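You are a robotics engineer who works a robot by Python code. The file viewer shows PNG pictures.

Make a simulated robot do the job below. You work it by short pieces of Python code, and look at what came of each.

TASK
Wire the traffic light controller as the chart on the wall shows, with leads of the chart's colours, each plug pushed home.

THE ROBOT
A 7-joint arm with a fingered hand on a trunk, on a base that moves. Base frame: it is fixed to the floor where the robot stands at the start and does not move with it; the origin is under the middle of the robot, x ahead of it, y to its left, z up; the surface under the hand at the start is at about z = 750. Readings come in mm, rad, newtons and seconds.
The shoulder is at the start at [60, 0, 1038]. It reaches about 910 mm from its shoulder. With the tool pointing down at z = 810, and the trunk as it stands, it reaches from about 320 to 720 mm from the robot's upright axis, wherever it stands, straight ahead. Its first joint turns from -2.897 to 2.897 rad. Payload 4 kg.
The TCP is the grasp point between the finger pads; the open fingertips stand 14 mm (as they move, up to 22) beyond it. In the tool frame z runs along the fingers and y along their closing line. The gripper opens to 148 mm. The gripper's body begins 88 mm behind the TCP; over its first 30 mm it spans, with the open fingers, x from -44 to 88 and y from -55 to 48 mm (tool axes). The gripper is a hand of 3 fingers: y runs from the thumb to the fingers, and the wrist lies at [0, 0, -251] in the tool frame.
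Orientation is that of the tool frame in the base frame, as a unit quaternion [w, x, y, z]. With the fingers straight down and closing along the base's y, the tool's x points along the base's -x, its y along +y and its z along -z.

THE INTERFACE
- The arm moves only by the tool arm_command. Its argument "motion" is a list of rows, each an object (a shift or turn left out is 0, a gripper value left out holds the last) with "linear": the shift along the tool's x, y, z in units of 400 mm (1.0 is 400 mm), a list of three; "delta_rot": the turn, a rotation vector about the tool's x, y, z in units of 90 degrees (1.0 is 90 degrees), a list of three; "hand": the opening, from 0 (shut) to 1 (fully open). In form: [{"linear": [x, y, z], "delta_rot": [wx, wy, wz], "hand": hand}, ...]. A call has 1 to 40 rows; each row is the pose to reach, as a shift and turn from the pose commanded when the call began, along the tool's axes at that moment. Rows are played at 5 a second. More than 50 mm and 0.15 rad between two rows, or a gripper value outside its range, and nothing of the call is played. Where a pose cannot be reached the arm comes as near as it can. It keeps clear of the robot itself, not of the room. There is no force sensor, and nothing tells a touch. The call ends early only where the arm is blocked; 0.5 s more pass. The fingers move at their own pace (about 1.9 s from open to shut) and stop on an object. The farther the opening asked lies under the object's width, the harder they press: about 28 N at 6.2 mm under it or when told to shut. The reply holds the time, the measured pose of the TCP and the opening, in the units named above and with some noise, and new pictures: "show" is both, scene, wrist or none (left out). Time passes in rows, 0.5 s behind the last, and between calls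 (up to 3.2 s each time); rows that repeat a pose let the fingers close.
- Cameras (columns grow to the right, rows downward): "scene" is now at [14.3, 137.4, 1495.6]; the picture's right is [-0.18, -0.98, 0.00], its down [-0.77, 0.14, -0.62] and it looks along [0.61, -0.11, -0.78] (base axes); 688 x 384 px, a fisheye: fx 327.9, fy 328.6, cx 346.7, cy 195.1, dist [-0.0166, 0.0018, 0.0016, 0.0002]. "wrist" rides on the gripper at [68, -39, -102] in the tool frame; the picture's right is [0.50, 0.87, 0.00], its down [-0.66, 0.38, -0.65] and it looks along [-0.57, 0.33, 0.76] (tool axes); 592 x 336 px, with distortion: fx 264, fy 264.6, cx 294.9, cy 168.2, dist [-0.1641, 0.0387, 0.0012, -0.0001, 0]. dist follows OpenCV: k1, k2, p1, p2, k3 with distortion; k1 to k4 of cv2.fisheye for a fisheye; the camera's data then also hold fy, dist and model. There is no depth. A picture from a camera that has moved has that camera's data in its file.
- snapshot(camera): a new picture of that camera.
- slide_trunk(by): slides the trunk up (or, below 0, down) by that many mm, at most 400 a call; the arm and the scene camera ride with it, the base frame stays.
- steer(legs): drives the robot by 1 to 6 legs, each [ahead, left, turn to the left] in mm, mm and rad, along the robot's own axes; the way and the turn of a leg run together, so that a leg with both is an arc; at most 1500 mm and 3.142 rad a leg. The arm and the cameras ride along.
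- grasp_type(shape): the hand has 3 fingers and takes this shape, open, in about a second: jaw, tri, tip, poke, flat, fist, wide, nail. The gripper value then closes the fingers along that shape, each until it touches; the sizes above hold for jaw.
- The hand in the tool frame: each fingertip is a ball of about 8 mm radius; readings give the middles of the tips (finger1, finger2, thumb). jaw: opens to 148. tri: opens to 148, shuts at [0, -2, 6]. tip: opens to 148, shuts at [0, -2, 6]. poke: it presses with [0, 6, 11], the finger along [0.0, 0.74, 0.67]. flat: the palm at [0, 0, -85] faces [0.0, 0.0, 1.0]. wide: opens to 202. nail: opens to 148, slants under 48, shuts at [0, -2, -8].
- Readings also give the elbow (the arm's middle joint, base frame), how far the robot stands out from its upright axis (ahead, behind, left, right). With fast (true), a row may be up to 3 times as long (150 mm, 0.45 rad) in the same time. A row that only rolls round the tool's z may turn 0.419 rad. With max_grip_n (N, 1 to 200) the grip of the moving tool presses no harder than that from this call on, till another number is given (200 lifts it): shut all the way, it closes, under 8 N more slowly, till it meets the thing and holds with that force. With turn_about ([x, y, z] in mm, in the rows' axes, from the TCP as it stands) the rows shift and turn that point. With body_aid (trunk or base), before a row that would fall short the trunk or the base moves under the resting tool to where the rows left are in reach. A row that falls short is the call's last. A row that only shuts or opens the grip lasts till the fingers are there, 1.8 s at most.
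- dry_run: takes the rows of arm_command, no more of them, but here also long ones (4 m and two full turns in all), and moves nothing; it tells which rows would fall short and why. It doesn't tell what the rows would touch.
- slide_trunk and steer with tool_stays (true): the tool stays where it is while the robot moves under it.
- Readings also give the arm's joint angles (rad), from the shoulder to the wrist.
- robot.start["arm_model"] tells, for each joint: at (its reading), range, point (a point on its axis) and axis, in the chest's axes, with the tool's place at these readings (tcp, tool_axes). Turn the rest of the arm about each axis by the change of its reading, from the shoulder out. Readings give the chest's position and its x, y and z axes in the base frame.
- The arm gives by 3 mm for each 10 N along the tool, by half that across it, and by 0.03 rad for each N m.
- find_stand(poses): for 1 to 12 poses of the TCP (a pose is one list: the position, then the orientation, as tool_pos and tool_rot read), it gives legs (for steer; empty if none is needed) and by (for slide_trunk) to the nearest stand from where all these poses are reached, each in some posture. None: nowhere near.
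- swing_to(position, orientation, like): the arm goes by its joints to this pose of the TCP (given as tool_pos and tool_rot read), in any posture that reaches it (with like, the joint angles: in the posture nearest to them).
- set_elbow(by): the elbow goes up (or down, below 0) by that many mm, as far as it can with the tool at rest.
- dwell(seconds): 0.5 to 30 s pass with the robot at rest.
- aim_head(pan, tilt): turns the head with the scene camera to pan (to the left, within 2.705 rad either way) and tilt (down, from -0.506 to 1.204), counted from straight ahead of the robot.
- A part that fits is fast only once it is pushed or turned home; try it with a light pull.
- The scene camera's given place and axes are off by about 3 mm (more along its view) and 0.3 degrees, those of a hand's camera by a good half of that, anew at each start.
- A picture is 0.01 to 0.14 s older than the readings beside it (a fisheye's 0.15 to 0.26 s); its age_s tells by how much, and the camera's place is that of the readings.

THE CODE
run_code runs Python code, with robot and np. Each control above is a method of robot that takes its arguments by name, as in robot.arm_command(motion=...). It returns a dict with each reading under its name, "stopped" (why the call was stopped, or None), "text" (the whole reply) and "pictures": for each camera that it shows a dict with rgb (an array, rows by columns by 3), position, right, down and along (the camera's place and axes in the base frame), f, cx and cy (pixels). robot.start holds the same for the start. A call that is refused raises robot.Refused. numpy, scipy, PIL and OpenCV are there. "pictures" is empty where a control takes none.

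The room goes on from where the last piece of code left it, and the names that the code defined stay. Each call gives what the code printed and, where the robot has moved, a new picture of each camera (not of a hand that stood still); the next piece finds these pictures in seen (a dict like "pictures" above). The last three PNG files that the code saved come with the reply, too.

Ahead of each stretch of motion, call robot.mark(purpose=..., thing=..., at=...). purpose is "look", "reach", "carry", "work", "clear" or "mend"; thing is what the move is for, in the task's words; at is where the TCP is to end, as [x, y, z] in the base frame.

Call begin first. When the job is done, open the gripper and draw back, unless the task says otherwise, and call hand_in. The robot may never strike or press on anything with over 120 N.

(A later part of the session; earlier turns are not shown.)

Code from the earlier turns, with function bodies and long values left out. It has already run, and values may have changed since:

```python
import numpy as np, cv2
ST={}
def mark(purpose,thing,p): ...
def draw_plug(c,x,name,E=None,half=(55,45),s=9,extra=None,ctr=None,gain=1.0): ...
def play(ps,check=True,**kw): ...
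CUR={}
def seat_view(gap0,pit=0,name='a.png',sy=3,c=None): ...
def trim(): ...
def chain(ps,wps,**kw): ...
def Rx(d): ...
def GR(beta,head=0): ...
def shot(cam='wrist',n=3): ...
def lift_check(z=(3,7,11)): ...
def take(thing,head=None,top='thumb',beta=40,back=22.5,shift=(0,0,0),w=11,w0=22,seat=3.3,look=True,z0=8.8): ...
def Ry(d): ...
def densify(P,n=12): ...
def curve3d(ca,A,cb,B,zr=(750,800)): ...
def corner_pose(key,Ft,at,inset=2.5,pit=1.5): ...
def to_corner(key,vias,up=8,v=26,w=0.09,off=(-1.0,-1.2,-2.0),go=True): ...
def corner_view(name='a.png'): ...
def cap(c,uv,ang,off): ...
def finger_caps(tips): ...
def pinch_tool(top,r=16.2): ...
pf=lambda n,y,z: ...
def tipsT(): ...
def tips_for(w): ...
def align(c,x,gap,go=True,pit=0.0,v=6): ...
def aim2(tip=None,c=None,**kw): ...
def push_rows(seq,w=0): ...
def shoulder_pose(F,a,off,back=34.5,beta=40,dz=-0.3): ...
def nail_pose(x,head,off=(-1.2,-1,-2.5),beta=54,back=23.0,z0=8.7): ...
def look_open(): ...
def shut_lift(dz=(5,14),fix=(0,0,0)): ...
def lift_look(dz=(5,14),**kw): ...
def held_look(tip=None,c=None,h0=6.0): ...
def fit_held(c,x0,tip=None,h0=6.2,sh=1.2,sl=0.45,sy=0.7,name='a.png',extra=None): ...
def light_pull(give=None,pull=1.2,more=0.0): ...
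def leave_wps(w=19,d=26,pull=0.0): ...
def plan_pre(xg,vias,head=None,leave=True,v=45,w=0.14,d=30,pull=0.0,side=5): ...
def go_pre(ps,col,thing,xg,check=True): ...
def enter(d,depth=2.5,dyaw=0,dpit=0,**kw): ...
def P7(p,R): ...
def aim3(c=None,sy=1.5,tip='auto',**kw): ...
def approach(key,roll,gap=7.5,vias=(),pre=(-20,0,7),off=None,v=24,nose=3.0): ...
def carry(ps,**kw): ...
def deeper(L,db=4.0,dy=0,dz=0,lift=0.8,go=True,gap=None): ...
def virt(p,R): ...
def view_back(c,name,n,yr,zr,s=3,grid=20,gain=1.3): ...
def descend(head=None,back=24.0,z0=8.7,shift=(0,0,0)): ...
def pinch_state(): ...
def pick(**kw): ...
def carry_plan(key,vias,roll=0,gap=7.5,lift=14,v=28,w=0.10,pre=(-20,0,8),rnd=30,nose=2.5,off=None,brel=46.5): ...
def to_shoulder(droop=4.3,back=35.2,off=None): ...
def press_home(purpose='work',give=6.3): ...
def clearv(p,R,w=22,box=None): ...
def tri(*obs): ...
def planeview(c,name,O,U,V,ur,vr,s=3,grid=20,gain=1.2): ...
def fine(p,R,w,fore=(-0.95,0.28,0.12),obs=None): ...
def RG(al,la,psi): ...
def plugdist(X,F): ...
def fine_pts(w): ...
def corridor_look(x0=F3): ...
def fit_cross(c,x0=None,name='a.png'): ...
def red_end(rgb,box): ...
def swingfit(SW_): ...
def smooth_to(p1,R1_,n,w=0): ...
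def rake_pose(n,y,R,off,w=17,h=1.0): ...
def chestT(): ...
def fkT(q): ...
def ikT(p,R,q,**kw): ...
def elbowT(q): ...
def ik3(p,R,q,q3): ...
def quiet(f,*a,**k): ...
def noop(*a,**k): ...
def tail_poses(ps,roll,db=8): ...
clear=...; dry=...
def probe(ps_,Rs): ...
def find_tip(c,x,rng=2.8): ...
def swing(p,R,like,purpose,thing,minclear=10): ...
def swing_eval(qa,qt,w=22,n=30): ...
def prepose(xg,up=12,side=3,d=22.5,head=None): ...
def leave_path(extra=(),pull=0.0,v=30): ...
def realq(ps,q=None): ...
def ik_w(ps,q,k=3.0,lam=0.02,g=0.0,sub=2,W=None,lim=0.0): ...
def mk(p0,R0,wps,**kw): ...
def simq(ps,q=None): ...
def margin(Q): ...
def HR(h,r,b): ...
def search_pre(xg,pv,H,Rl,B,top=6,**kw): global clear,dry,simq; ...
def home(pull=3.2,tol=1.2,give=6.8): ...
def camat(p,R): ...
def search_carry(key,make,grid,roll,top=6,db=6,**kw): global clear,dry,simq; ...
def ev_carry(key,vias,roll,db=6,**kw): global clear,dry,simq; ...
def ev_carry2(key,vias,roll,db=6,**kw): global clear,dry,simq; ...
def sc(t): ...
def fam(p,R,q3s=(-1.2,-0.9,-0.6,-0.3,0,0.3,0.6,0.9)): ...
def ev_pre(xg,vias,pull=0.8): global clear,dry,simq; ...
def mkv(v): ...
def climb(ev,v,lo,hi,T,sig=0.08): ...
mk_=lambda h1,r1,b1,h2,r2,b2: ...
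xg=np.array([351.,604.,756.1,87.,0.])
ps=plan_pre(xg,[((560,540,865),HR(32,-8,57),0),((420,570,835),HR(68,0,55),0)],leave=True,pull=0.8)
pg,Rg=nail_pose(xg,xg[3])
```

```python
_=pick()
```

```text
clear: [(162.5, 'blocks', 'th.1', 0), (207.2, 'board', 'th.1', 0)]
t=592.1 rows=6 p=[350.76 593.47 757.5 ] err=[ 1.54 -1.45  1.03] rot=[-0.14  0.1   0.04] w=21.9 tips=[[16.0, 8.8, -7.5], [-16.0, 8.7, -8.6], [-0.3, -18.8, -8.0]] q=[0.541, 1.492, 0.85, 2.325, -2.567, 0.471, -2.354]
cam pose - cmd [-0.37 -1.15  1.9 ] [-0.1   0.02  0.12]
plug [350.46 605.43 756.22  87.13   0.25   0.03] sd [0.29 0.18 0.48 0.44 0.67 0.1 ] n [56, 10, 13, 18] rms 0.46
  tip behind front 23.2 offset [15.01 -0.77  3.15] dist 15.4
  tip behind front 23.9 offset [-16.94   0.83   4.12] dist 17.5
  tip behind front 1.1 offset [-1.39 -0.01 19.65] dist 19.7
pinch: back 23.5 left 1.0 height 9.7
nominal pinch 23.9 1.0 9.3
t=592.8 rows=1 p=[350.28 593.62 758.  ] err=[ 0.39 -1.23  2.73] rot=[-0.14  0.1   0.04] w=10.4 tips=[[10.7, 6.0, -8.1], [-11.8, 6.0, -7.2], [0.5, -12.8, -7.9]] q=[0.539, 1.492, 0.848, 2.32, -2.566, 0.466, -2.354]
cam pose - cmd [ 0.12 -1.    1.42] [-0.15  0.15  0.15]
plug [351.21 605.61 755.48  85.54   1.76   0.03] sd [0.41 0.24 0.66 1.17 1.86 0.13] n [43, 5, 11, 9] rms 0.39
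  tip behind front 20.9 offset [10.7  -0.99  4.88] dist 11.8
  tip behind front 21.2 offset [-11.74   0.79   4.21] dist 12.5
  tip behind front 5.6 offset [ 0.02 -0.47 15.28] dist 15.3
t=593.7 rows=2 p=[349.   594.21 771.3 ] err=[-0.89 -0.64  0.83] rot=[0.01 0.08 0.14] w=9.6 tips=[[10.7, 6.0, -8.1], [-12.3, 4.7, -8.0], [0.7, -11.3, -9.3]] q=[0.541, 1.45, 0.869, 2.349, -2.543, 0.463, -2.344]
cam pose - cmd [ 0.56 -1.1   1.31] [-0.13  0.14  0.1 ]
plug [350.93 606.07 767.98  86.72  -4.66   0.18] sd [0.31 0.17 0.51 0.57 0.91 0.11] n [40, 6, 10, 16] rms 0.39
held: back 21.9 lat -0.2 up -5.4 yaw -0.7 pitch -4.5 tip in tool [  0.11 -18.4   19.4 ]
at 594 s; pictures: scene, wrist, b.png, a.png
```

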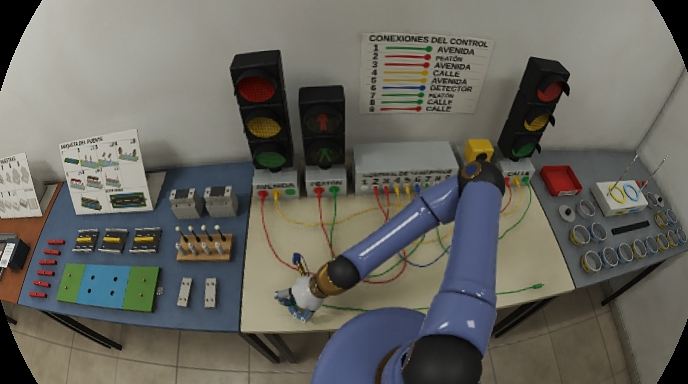

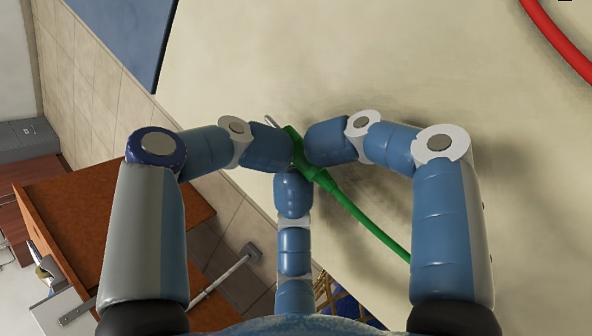

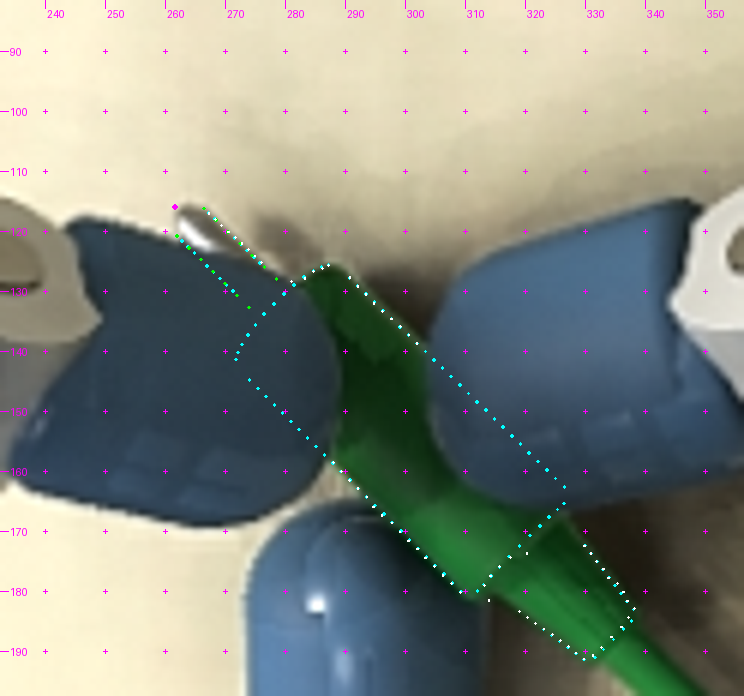

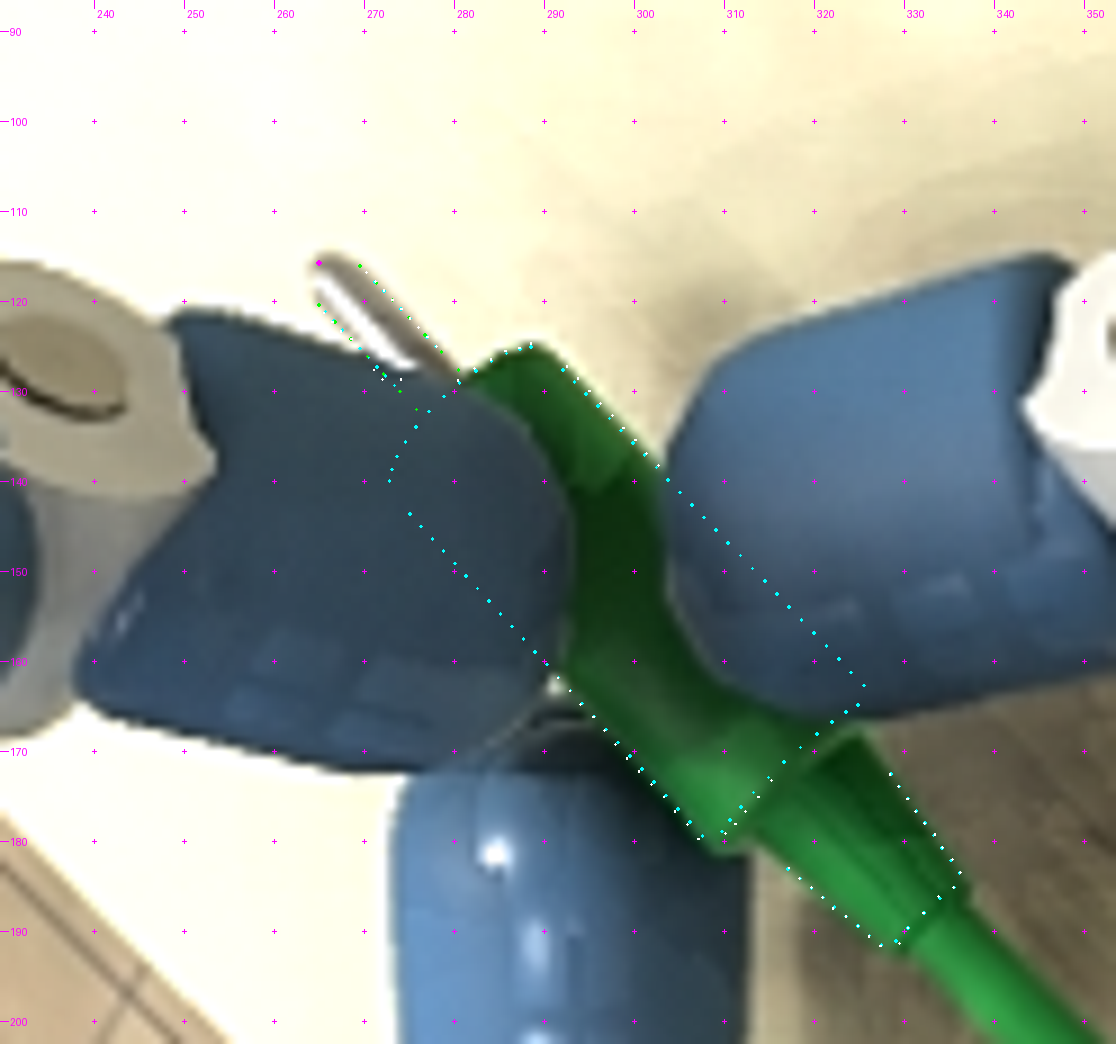

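```python
CUR['ks']=['Ag']
mk_=lambda h1,r1,h2,r2,h3,r3:[((392,672,815),h1,r1,54),((500,708,860),h2,r2,52),((612,662,862),h3,r3,48)]
res=search_carry('Ag',mk_,[(66,76),(-8,4),(42,55),(-5,8),(14,26),(10,)],16,v=25,brel=45.5)
```

```text
(0.127, (76, 4, 55, 8, 14, 10), 24, 0.13, 0.05, 0.09, [0.35, 1.75, 1.21, 1.66, -2.73, 1.04, -1.2])
(0.115, (76, 4, 55, -5, 14, 10), 24, 0.13, 0.04, 0.07, [0.36, 1.77, 1.23, 1.66, -2.73, 1.05, -1.22])
(0.113, (76, 4, 42, 8, 14, 10), 23, 0.12, 0.04, 0.07, [0.36, 1.78, 1.23, 1.66, -2.74, 1.05, -1.23])
(0.104, (76, 4, 42, -5, 14, 10), 24, 0.12, 0.04, 0.09, [0.36, 1.78, 1.23, 1.66, -2.74, 1.05, -1.23])
(0.103, (76, 4, 55, 8, 26, 10), 23, 0.12, 0.03, 0.09, [0.36, 1.79, 1.24, 1.66, -2.74, 1.05, -1.24])
(0.088, (66, 4, 55, 8, 14, 10), 24, 0.12, 0.03, 0.09, [0.37, 1.8, 1.25, 1.66, -2.74, 1.06, -1.25])
at 594 s; pictures: none, as the robot has not moved
```

```python
def mkc(v): return [((v[0],v[1],v[2]),v[3],v[4],v[5]),((v[6],v[7],v[8]),v[9],v[10],v[11]),((v[12],v[13],v[14]),v[15],v[16],v[17])]
loC=np.array([375,650,805,60,-10,46, 470,680,840,30,-10,44, 590,640,845,0,0,42.]); hiC=np.array([420,690,840,87,15,62, 530,720,890,70,22,64, 630,680,890,30,25,58.])
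v0=np.array([392,672,815,76,4,54, 500,708,860,55,8,52, 612,662,862,14,10,48.])
b,v=climb(lambda v:ev_carry2('Ag',mkc(v),16,v=25,brel=45.5),v0,loC,hiC,50,sig=0.15); print(b,v.round().tolist())
```

```text
(0.131, 23, 0.15, 0.12, 0.08, [0.34, 1.72, 1.18, 1.66, -2.71, 1.02, -1.16]) [388.0, 669.0, 824.0, 72.0, 10.0, 53.0, 476.0, 713.0, 862.0, 50.0, 10.0, 55.0, 622.0, 649.0, 874.0, 10.0, 9.0, 48.0]
at 594 s; pictures: none, as the robot has not moved
```

```python
ps=carry_plan('Ag',mkc(v),roll=16,v=25,brel=46.0); tp_=tail_poses(ps,16,6); dry(ps+tp_); print(simq(ps+tp_)[-6:,:7].round(2)); clear(tp_[2:3],show=4)
```

```text
pI [686.31 595.51 792.65]
clear: [(14.6, 'Ay', 'f2.1', 22), (17.4, 'AVE', 'th.1', 22), (21.1, 'table', 'f2.0', 0), (33.5, 'hAVE', 'th.2', 22)]
23 rows; every row is in reach
fingertips at the last pose, as now bent (base frame): [[836.0, 315.0, 791.0], [844.0, 336.0, 798.0], [849.0, 319.0, 807.0]]
q range [ 0.29  1.42  0.88  1.66 -2.7   0.47 -2.34  0.  ] [ 0.54  1.72  1.27  2.36 -2.16  1.11 -1.16  0.  ] end [ 0.34  1.72  1.18  1.66 -2.7   1.02 -1.17  0.  ]
28 rows; every row is in reach
fingertips at the last pose, as now bent (base frame): [[855.0, 309.0, 786.0], [863.0, 330.0, 793.0], [866.0, 313.0, 803.0]]
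[[ 0.34  1.72  1.18  1.66 -2.7   1.02 -1.17]
 [ 0.33  1.72  1.18  1.64 -2.69  1.01 -1.18]
 [ 0.33  1.72  1.18  1.62 -2.69  0.99 -1.19]
 [ 0.32  1.76  1.17  1.62 -2.84  1.05 -1.1 ]
 [ 0.31  1.74  1.13  1.64 -2.85  1.06 -1.05]
 [ 0.3   1.74  1.14  1.6  -2.84  1.03 -1.07]]
clear: [(3.9, 'AVE', 'th.1', 0), (4.4, 'Ay', 'f2.1', 0), (23.5, 'hAVE', 'th.2', 0), (34.7, 'PEA', 'f1.1', 0)]
at 594 s; pictures: scene, wrist
```

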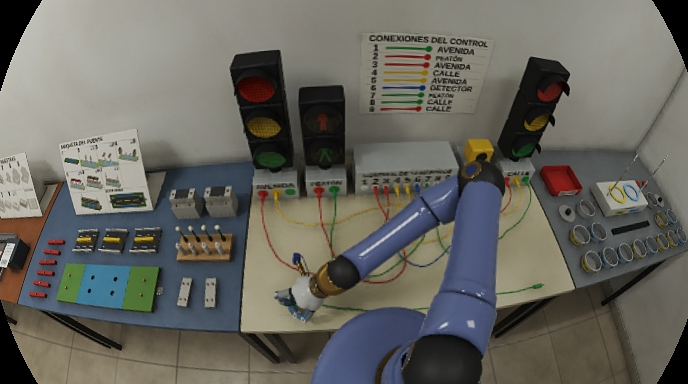

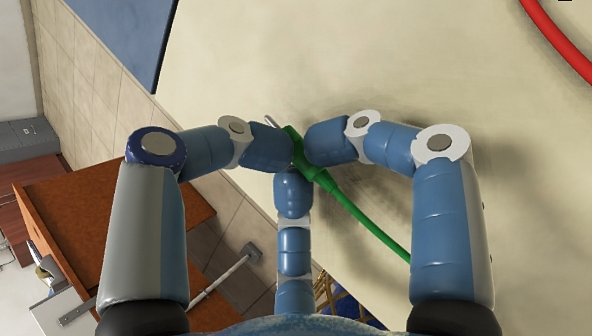

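```python
d=carry(ps)
```

```text
t=599.0 rows=23 p=[686.76 593.77 794.3 ] err=[ 0.45 -1.74  1.65] rot=[ 0.22 -0.06 -0.18] w=9.4 tips=[[12.1, 5.8, -8.9], [-10.3, 6.0, -8.3], [-0.1, -9.8, -9.5]] q=[0.342, 1.7, 1.175, 1.672, -2.691, 1.019, -1.159]
cam pose - cmd [-0.23 -1.27  0.05] [ 0.15 -0.07 -0.08]
plug [697.85 593.75 793.14  -2.55   6.39   0.04] sd [0.26 0.52 0.46 1.24 1.09 0.11] n [38, 5, 11, 11] rms 0.54
held: back 21.8 lat 0.5 up -3.7 yaw -0.6 pitch -3.7 tip in tool [  0.48 -19.27  17.11]
tip edge at -0.55 strength 36 others []
sockets shift [-0.98 -0.14 -2.04 -0.02] sd [0.33 0.35 0.34 0.05] [('Ag', 37)] expected [-0.34  0.23 -0.8 ]
plug [697.97 594.42 792.57  -0.87   4.96   0.07] sd [0.25 0.39 0.34 0.67 0.59 0.11] n [38, 5, 11, 10] rms 0.55
held: back 22.0 lat 0.5 up -3.7 yaw 0.6 pitch -5.6 tip in tool [ -0.3  -18.52  18.05]
hole - pin tip [ 8.28  0.32 -5.72] plug yaw,pitch [-0.87  4.96]
at 599 s; pictures: scene, wrist, a.png
```

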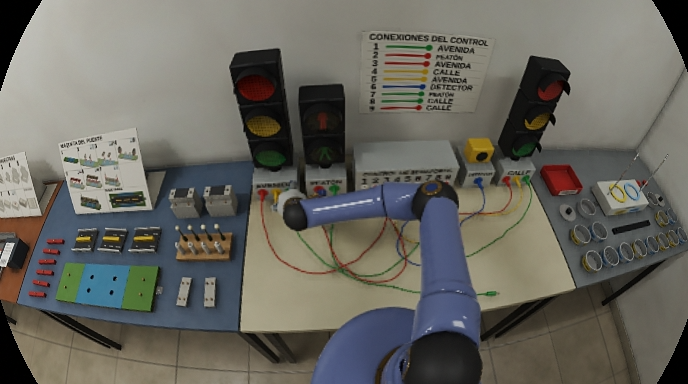

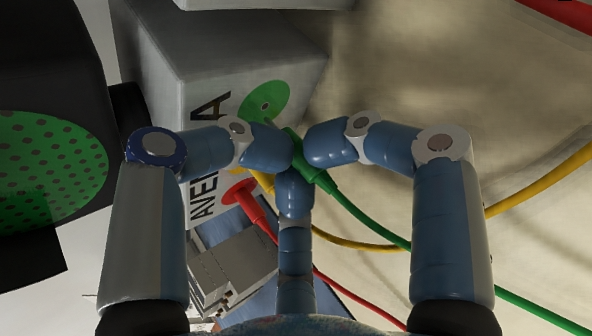

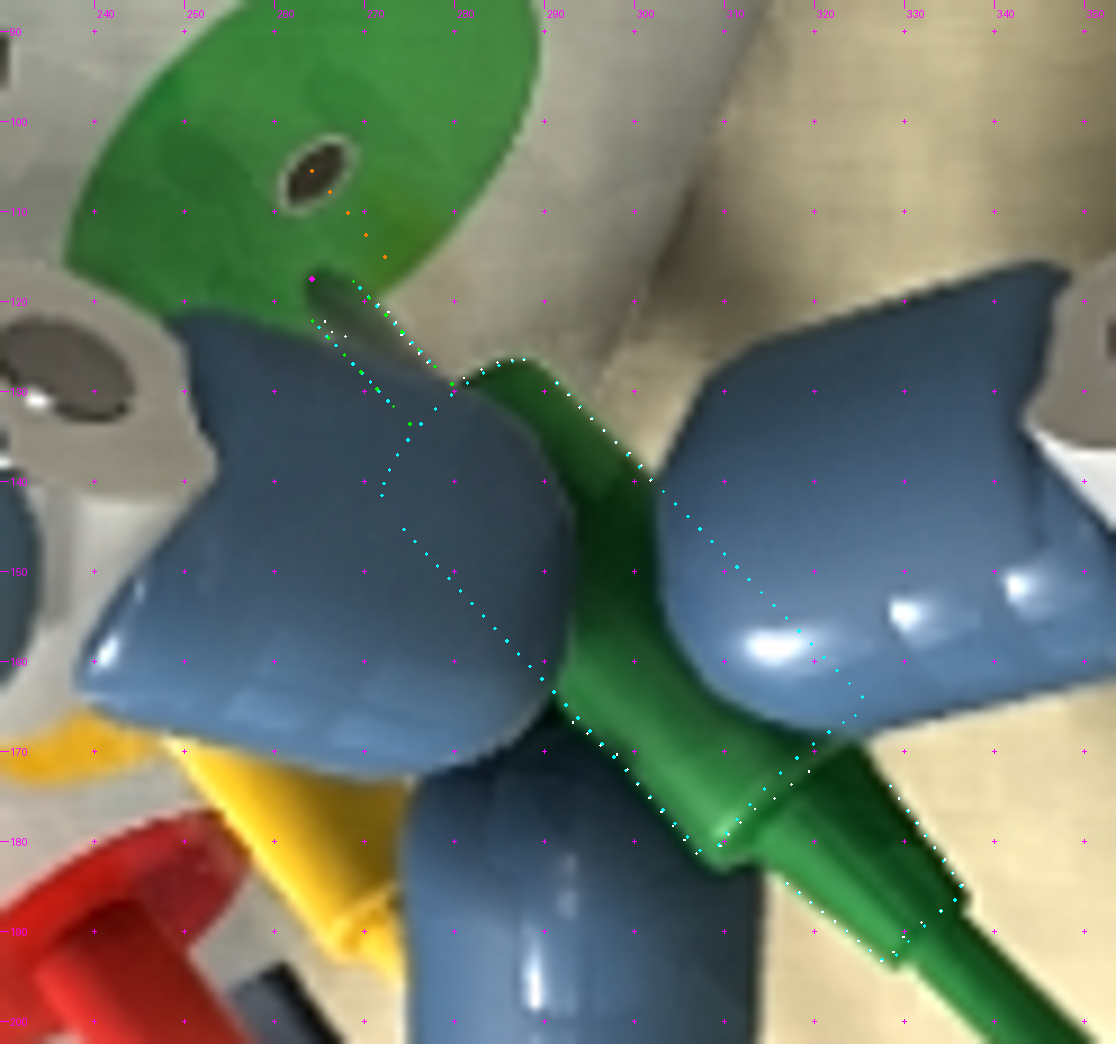

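```python
d=enter(d,depth=-2.5,dyaw=0.5,dpit=-2.0,sy=1.5)
```

```text
clear: [(9.9, 'Ay', 'f2.1', 0), (10.7, 'AVE', 'th.1', 0)]
t=599.6 rows=2 p=[691.58 595.43 790.1 ] err=[-0.49 -0.18  2.27] rot=[-0.02  0.07 -0.05] w=9.4 tips=[[12.1, 5.8, -8.9], [-10.3, 6.0, -8.3], [-0.1, -9.8, -9.5]] q=[0.332, 1.688, 1.175, 1.632, -2.625, 0.976, -1.199]
cam pose - cmd [-0.63 -0.17  1.28] [ 0.05  0.08 -0.11]
sockets shift [-0.43  0.96 -1.12 -0.01] sd [0.34 0.38 0.39 0.06] [('Ag', 31)] expected [-0.07  0.   -0.5 ]
plug [703.14 594.98 789.19  -1.99   4.26   0.02] sd [0.24 0.51 0.46 1.11 0.99 0.11] n [38, 5, 11, 14] rms 0.56
held: back 21.7 lat 0.4 up -3.6 yaw -0.5 pitch -3.7 tip in tool [  0.51 -19.26  16.99]
hole - pin tip [ 3.65  1.13 -1.25] plug yaw,pitch [-1.99  4.26]
at 600 s; pictures: scene, wrist, a.png
```

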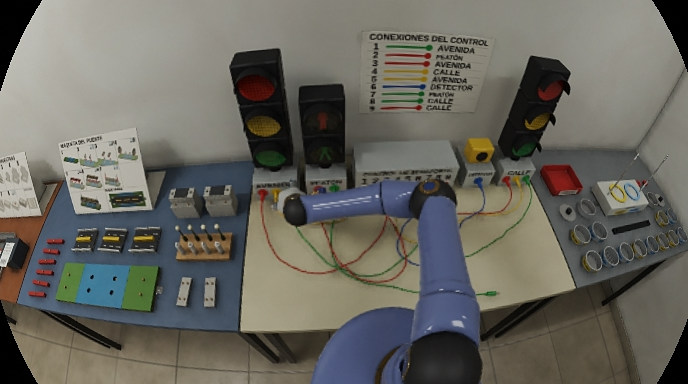

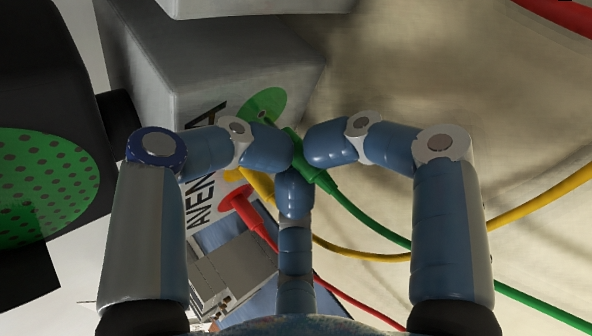

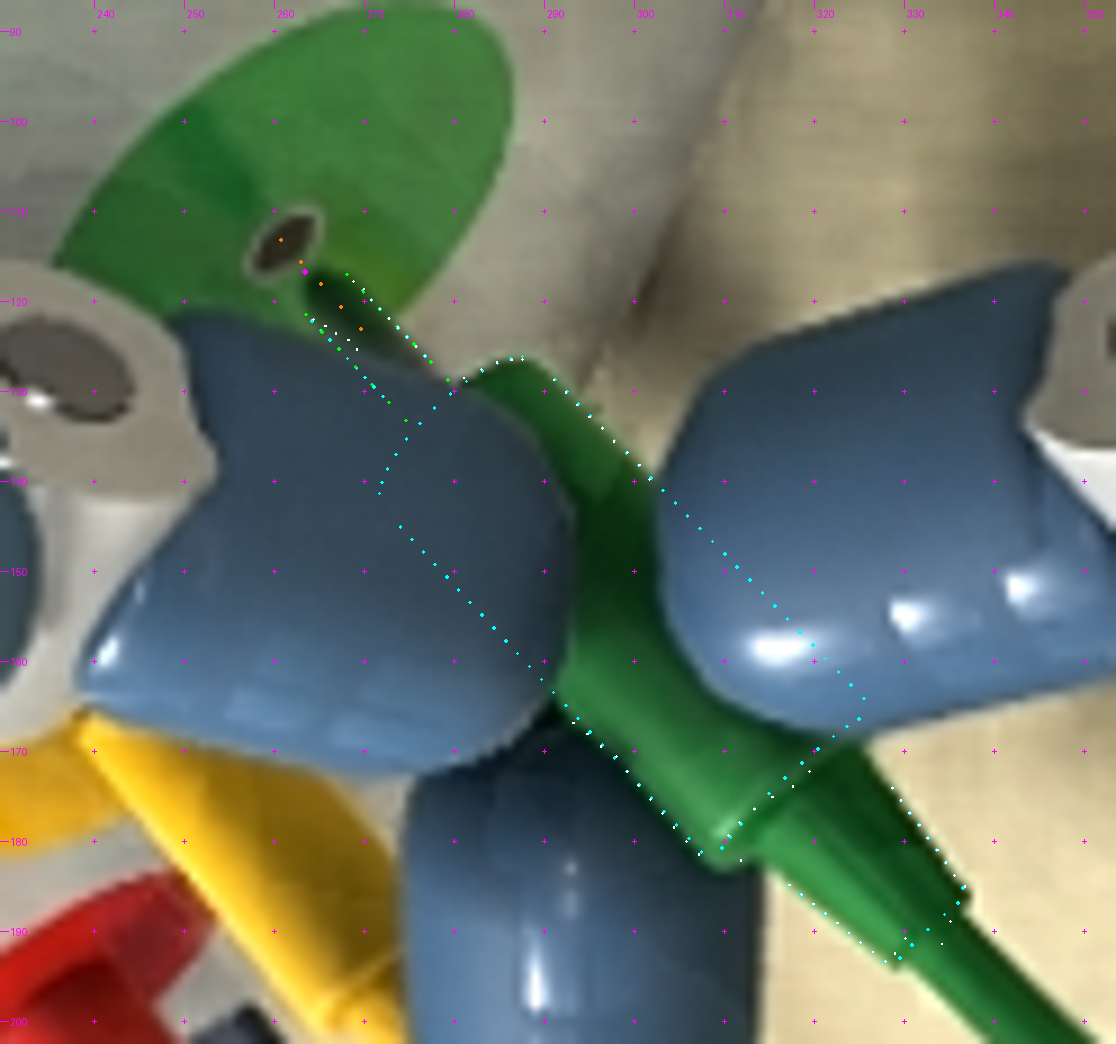

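```python
d=enter(np.array([3.65,0.4,-0.55]),depth=2.6,dyaw=0,dpit=0,sy=2)
```

```text
clear: [(4.8, 'AVE', 'th.1', 0), (5.7, 'Ay', 'f2.1', 0)]
t=601.1 rows=2 p=[698.28 596.93 789.3 ] err=[-0.05  0.92  2.02] rot=[-0.03 -0.17 -0.19] w=9.6 tips=[[12.1, 5.8, -8.9], [-10.3, 6.0, -8.3], [0.2, -10.3, -10.8]] q=[0.328, 1.705, 1.185, 1.602, -2.627, 0.963, -1.22]
cam pose - cmd [-1.85 -0.65  1.32] [0.01 0.   0.03]
sockets shift [-1.78  0.59 -0.52  0.01] sd [0.34 0.41 0.44 0.06] [('Ag', 27)] expected [-0.9  -0.78 -0.35]
plug [708.07 594.93 788.94  -2.45   6.22   0.04] sd [0.23 0.53 0.47 1.33 1.19 0.11] n [39, 5, 12, 15] rms 0.57
held: back 21.5 lat 0.5 up -4.1 yaw -0.6 pitch -1.8 tip in tool [  0.45 -19.66  16.37]
hole - pin tip [-2.58  0.92 -0.88] plug yaw,pitch [-2.45  6.22]
at 601 s; pictures: scene, wrist, a.png
```

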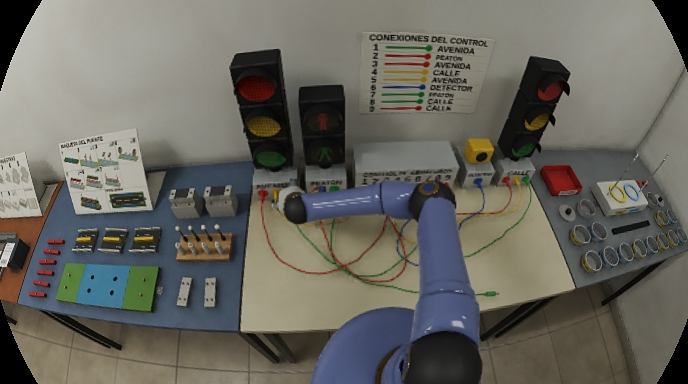

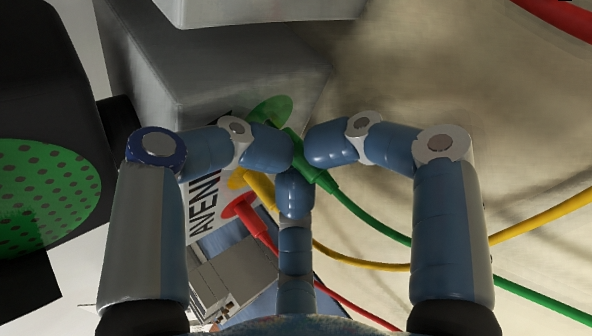

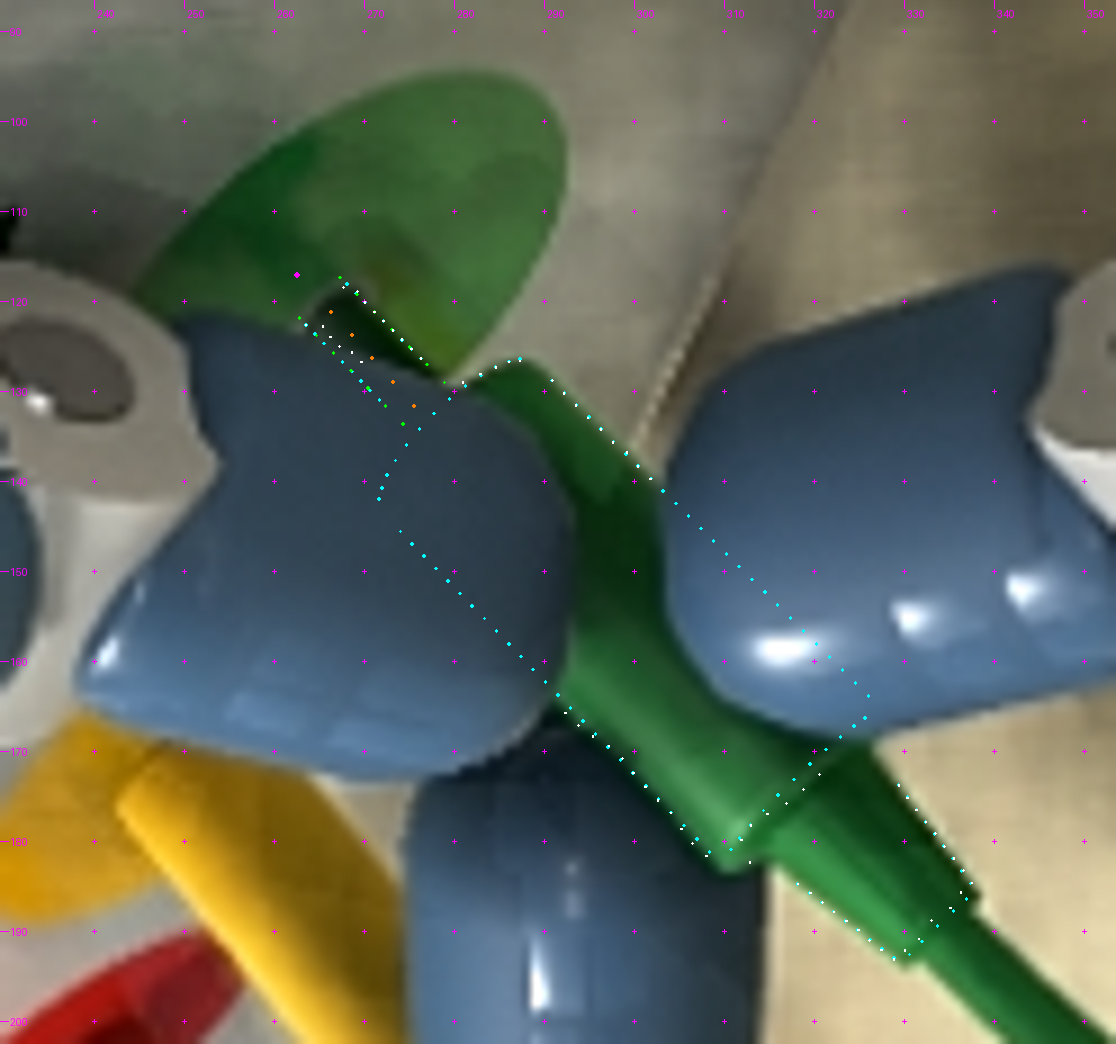

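```python
x=deeper(6.0,6.5,0.0,0.0); print(CUR['S'][0]-x[0])
```

```text
clear: [(3.6, 'Ay', 'f2.1', 0), (4.1, 'AVE', 'th.1', 0), (23.2, 'hAVE', 'th.2', 0)]
t=602.3 rows=3 p=[701.27 596.32 788.  ] err=[-2.8   0.6  -1.08] rot=[-0.11  0.25  0.1 ] w=10.2 tips=[[11.9, 7.3, -9.4], [-12.2, 5.9, -8.2], [0.2, -7.8, -11.4]] q=[0.311, 1.723, 1.147, 1.616, -2.789, 1.019, -1.096]
cam pose - cmd [-1.83  0.27 -1.8 ] [-0.04  0.23  0.26]
sockets shift [ 0.2   0.67 -1.48 -0.02] sd [0.41 0.43 0.44 0.06] [('Ag', 27)] expected [ 0.49 -0.17 -0.36]
plug [718.72 595.3  788.41   0.51   5.67   0.08] sd [0.59 0.46 0.4  2.32 1.89 0.2 ] n [26, 4, 2, 0] rms 0.75
pin depth 11.33 yaw 0.5 pitch 5.7
  tip behind front 28.7 offset [  0.22 -10.61  -1.27] dist 10.7
  tip behind front 26.1 offset [-0.65 12.45  5.41] dist 13.6
  tip behind front 19.1 offset [-1.31 -2.99 13.45] dist 13.8
2.6561815070307375
at 602 s; pictures: scene, wrist, a.png
```

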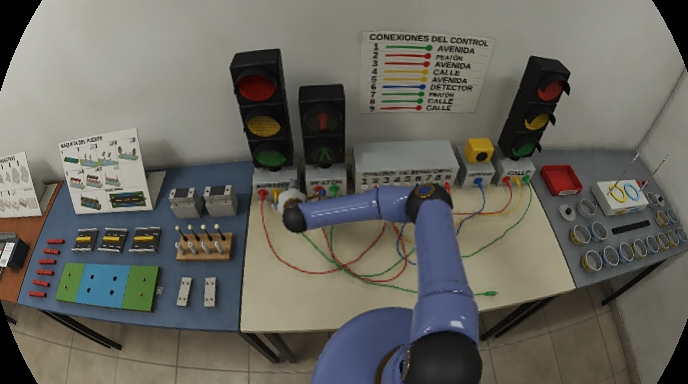

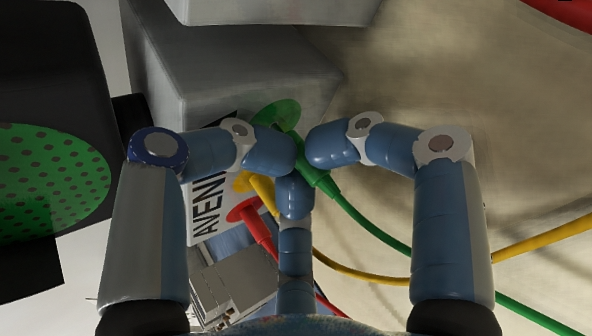

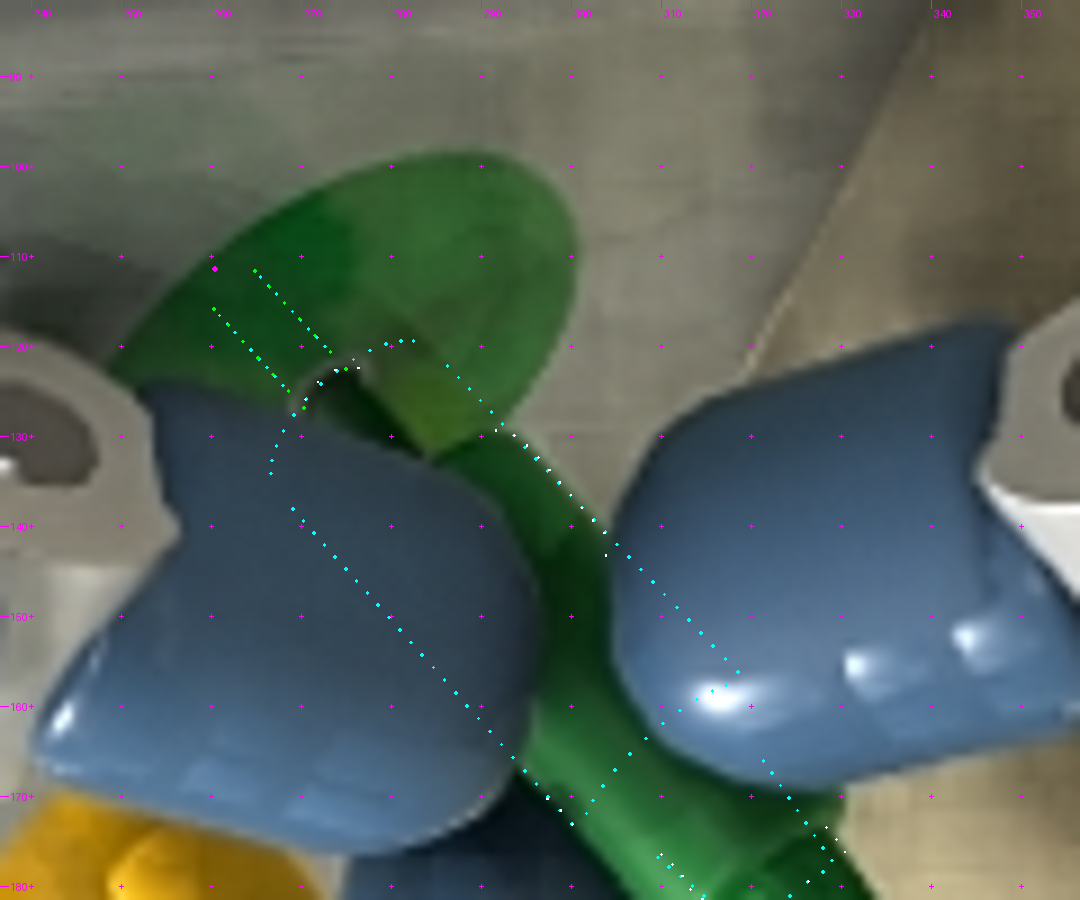

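```python
x=seat_view(9.5,3,sy=3); print(CUR['S'][0]-x[0]); c=CUR['cs']
draw_plug(c,x,'b.png',None,half=(55,52),s=10,gain=1.6,ctr=(295,150));
```

```text
cam pose - cmd [-1.83  0.27 -1.8 ] [-0.04  0.23  0.26]
sockets shift [ 0.2   0.68 -1.49 -0.02] sd [0.41 0.42 0.44 0.06] [('Ag', 27)] expected [ 0.49 -0.17 -0.36]
plug [711.55 595.66 787.21  -2.56   7.56   0.03] sd [0.45 0.49 0.39 1.61 1.39 0.14] n [37, 5, 12, 14] rms 0.55
pin depth 4.08 yaw -2.6 pitch 7.6
  tip behind front 20.9 offset [ -0.52 -12.14  -0.16] dist 12.2
  tip behind front 19.2 offset [-0.38 11.02  6.56] dist 12.8
  tip behind front 11.2 offset [-2.07 -4.01 14.24] dist 14.9
9.828486827871302
at 602 s; pictures: a.png, b.png
```

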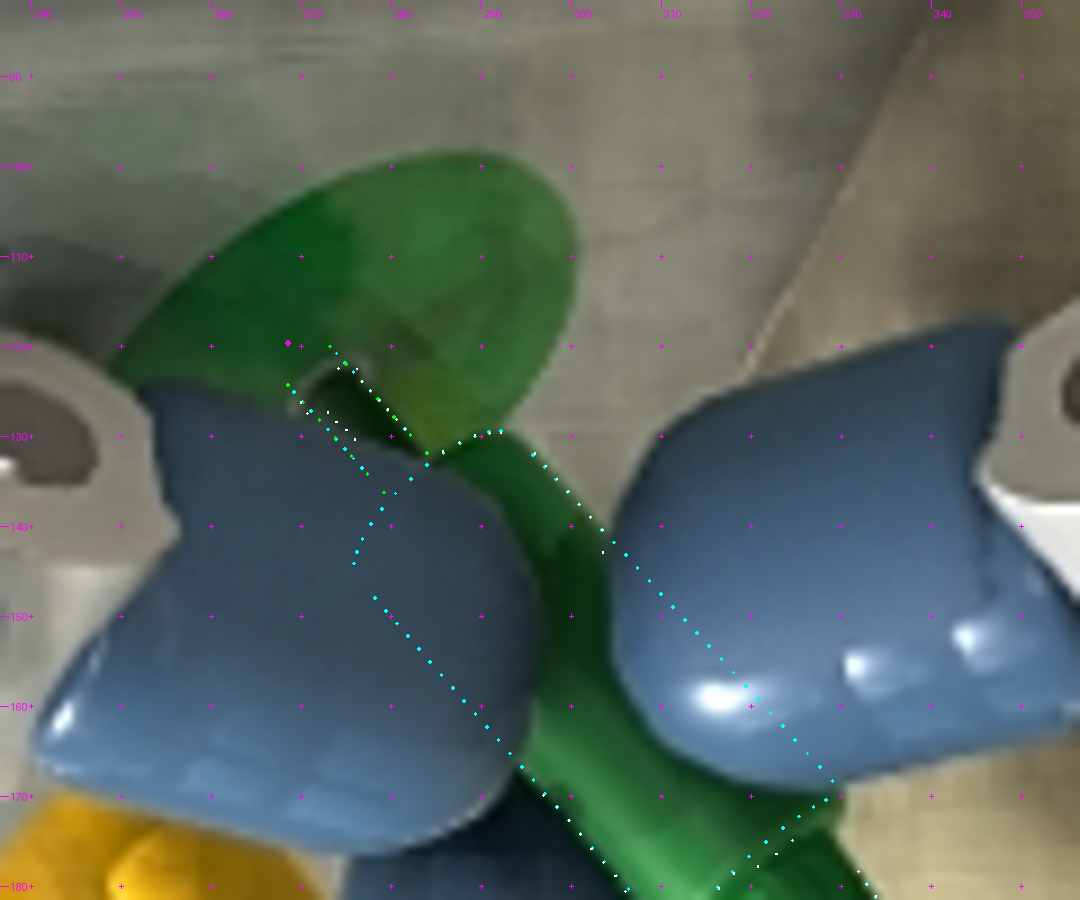

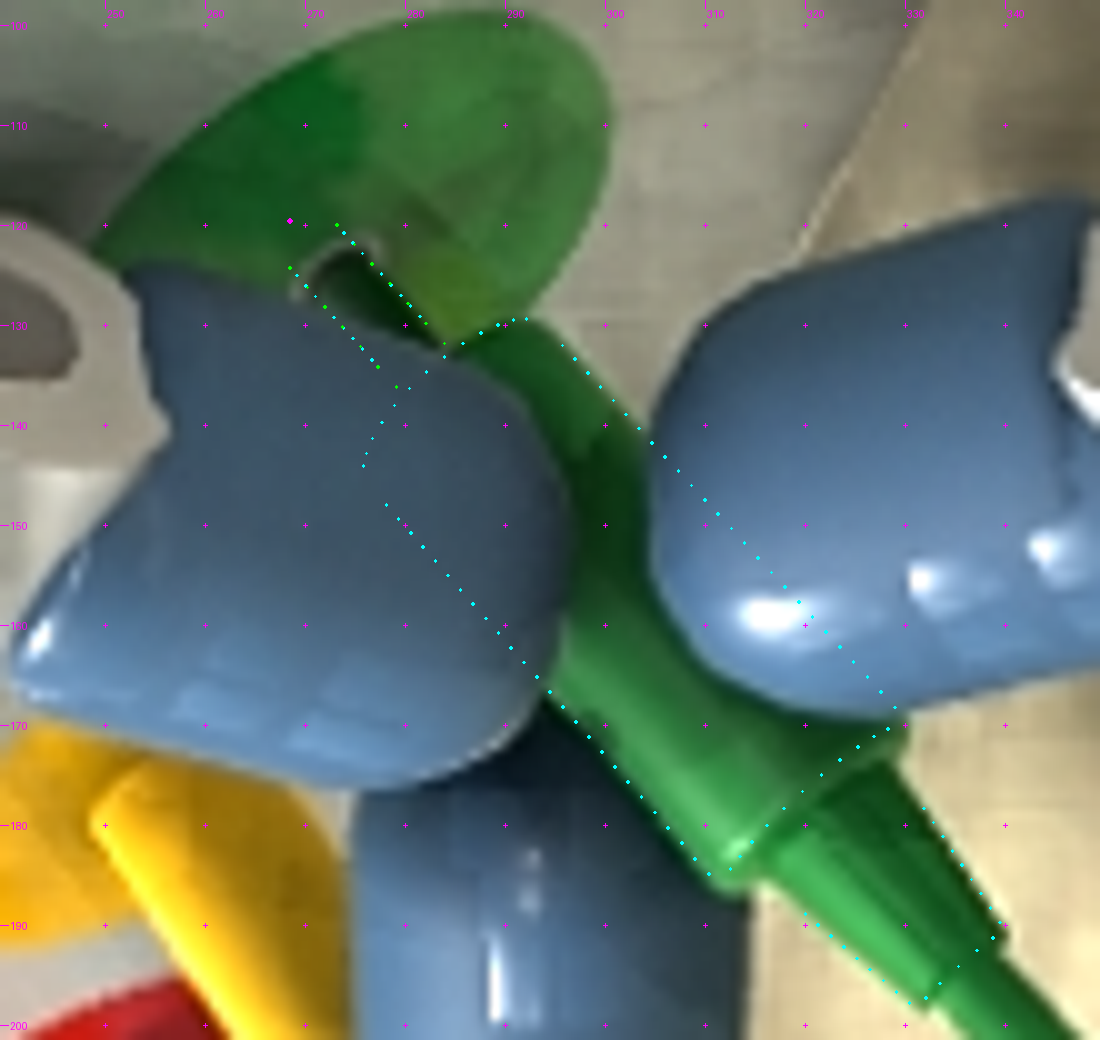

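```python
p0,R=ST['p'].copy(),ST['R']
ps=[(p0+[-1.5,-0.3,2.2],R,0),(p0+[0,-0.4,2.9],R,0),(p0+[1.8,-0.4,2.9],R,0)]
clear([(q+[-0.5,0,-1],r,w) for q,r,w in ps[-1:]],show=3)
mark('mend',CUR['thing']+' into socket Ag',ps[-1][0]); play(ps)
x=seat_view(7.0,3,sy=3); print(CUR['S'][0]-x[0])
```

```text
clear: [(0.9, 'AVE', 'th.1', 0), (3.2, 'Ay', 'f2.1', 0), (20.1, 'hAVE', 'th.2', 0)]
t=603.4 rows=3 p=[703.15 594.67 792.6 ] err=[-2.72 -0.65  0.62] rot=[-0.11  0.25  0.1 ] w=9.3 tips=[[11.5, 6.1, -9.1], [-11.5, 5.8, -9.5], [0.1, -7.3, -10.5]] q=[0.293, 1.682, 1.108, 1.609, -2.772, 0.998, -1.054]
cam pose - cmd [-1.43  0.68  0.75] [-0.06  0.14  0.2 ]
sockets shift [ 0.01  2.25 -0.19 -0.  ] sd [0.39 0.43 0.46 0.06] [('Ag', 26)] expected [0.65 0.67 0.07]
plug [714.52 597.1  790.06  -2.33   2.03   0.26] sd [0.43 0.46 0.38 1.41 1.19 0.13] n [33, 6, 14, 10] rms 0.58
pin depth 7.32 yaw -2.3 pitch 2.0
  tip behind front 20.4 offset [ -0.58 -13.29   1.24] dist 13.4
  tip behind front 21.2 offset [0.07 8.66 8.05] dist 11.8
  tip behind front 12.9 offset [-0.74 -5.1  14.94] dist 15.8
6.668077159517566
at 603 s; pictures: scene, wrist, a.png
```

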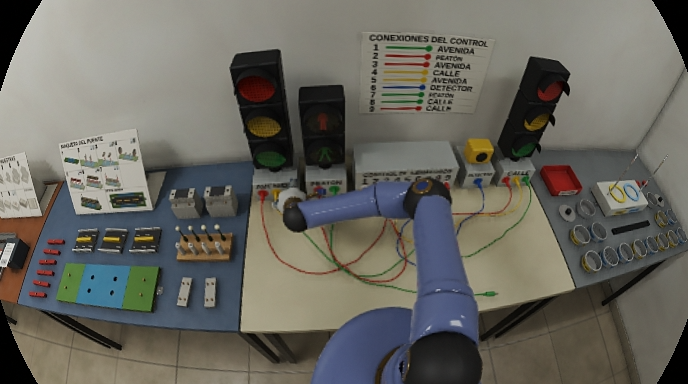

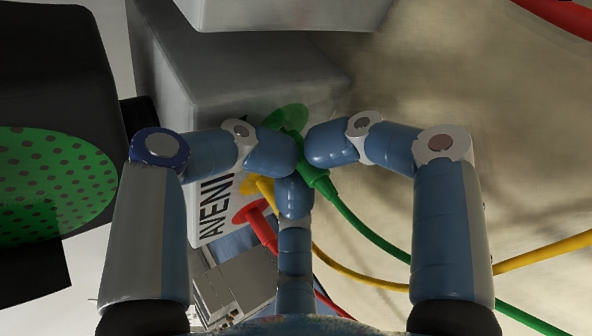

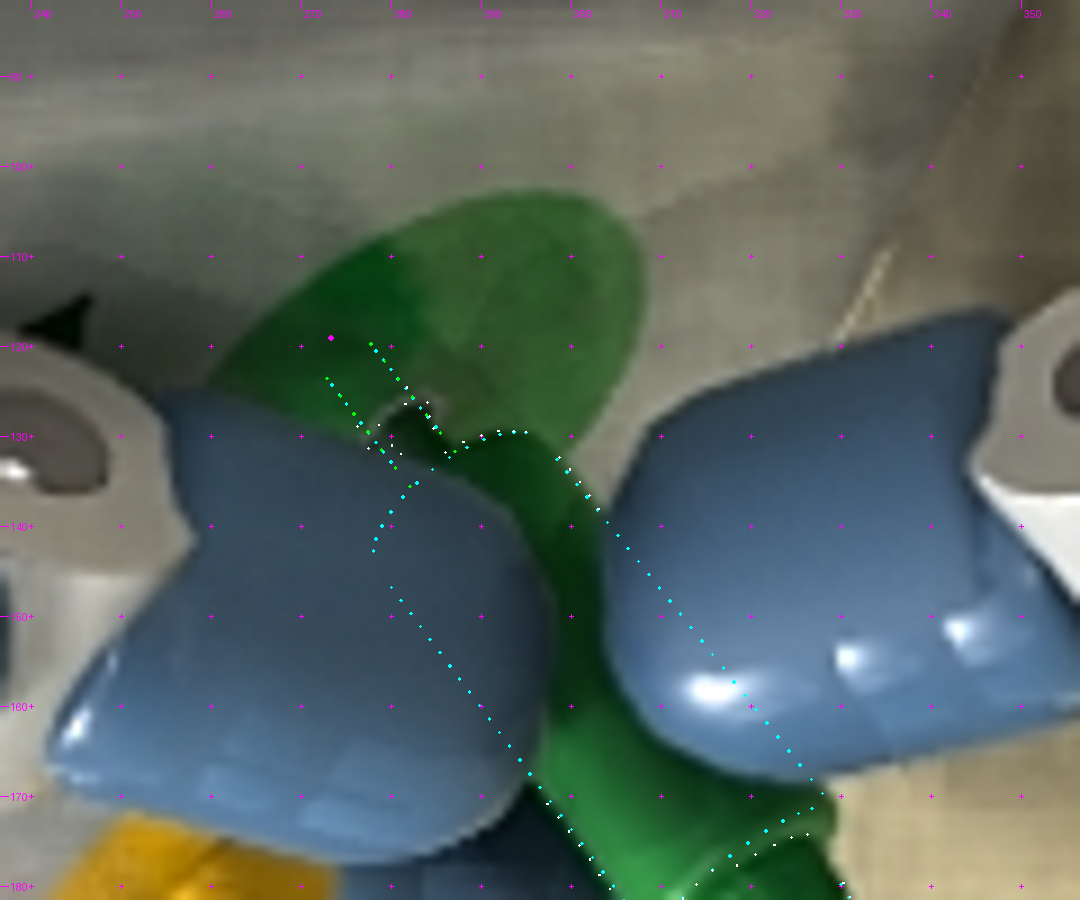

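```python
ok=to_shoulder()
```

```text
clear: [(-0.8, 'AVE', 'th.1', 0), (3.5, 'Ay', 'f2.1', 0), (20.2, 'hAVE', 'th.1', 0)]
t=604.4 rows=3 p=[692.66 596.57 786.1 ] err=[ 0.94 -0.49 -0.2 ] rot=[ 0.01 -0.33 -0.37] w=16.4 tips=[[15.3, 8.5, -7.7], [-14.0, 7.3, -9.1], [0.1, -13.4, -11.2]] q=[0.293, 1.686, 1.1, 1.641, -2.78, 1.025, -1.03]
cam pose - cmd [ 1.03 -0.04  1.14] [ 0.07 -0.31 -0.24]
sockets shift [-0.13  1.09 -0.1  -0.02] sd [0.42 0.39 0.39 0.06] [('Ag', 28)] expected [0.05 0.23 0.67]
plug [714.32 595.68 789.38  -1.6    4.79   0.1 ] sd [0.52 0.47 0.37 1.27 1.08 0.13] n [47, 9, 16, 8] rms 0.56
pin depth 7.24 yaw -1.6 pitch 4.8
  tip behind front 33.1 offset [  0.03 -13.8   -4.97] dist 14.7
  tip behind front 33.3 offset [-0.02 13.85  4.9 ] dist 14.7
  tip behind front 20.2 offset [-1.5  -4.14 16.5 ] dist 17.1
shoulder ok True 33.3 [ 0.04  0.75 -0.2 ]
at 604 s; pictures: scene, wrist, b.png
```

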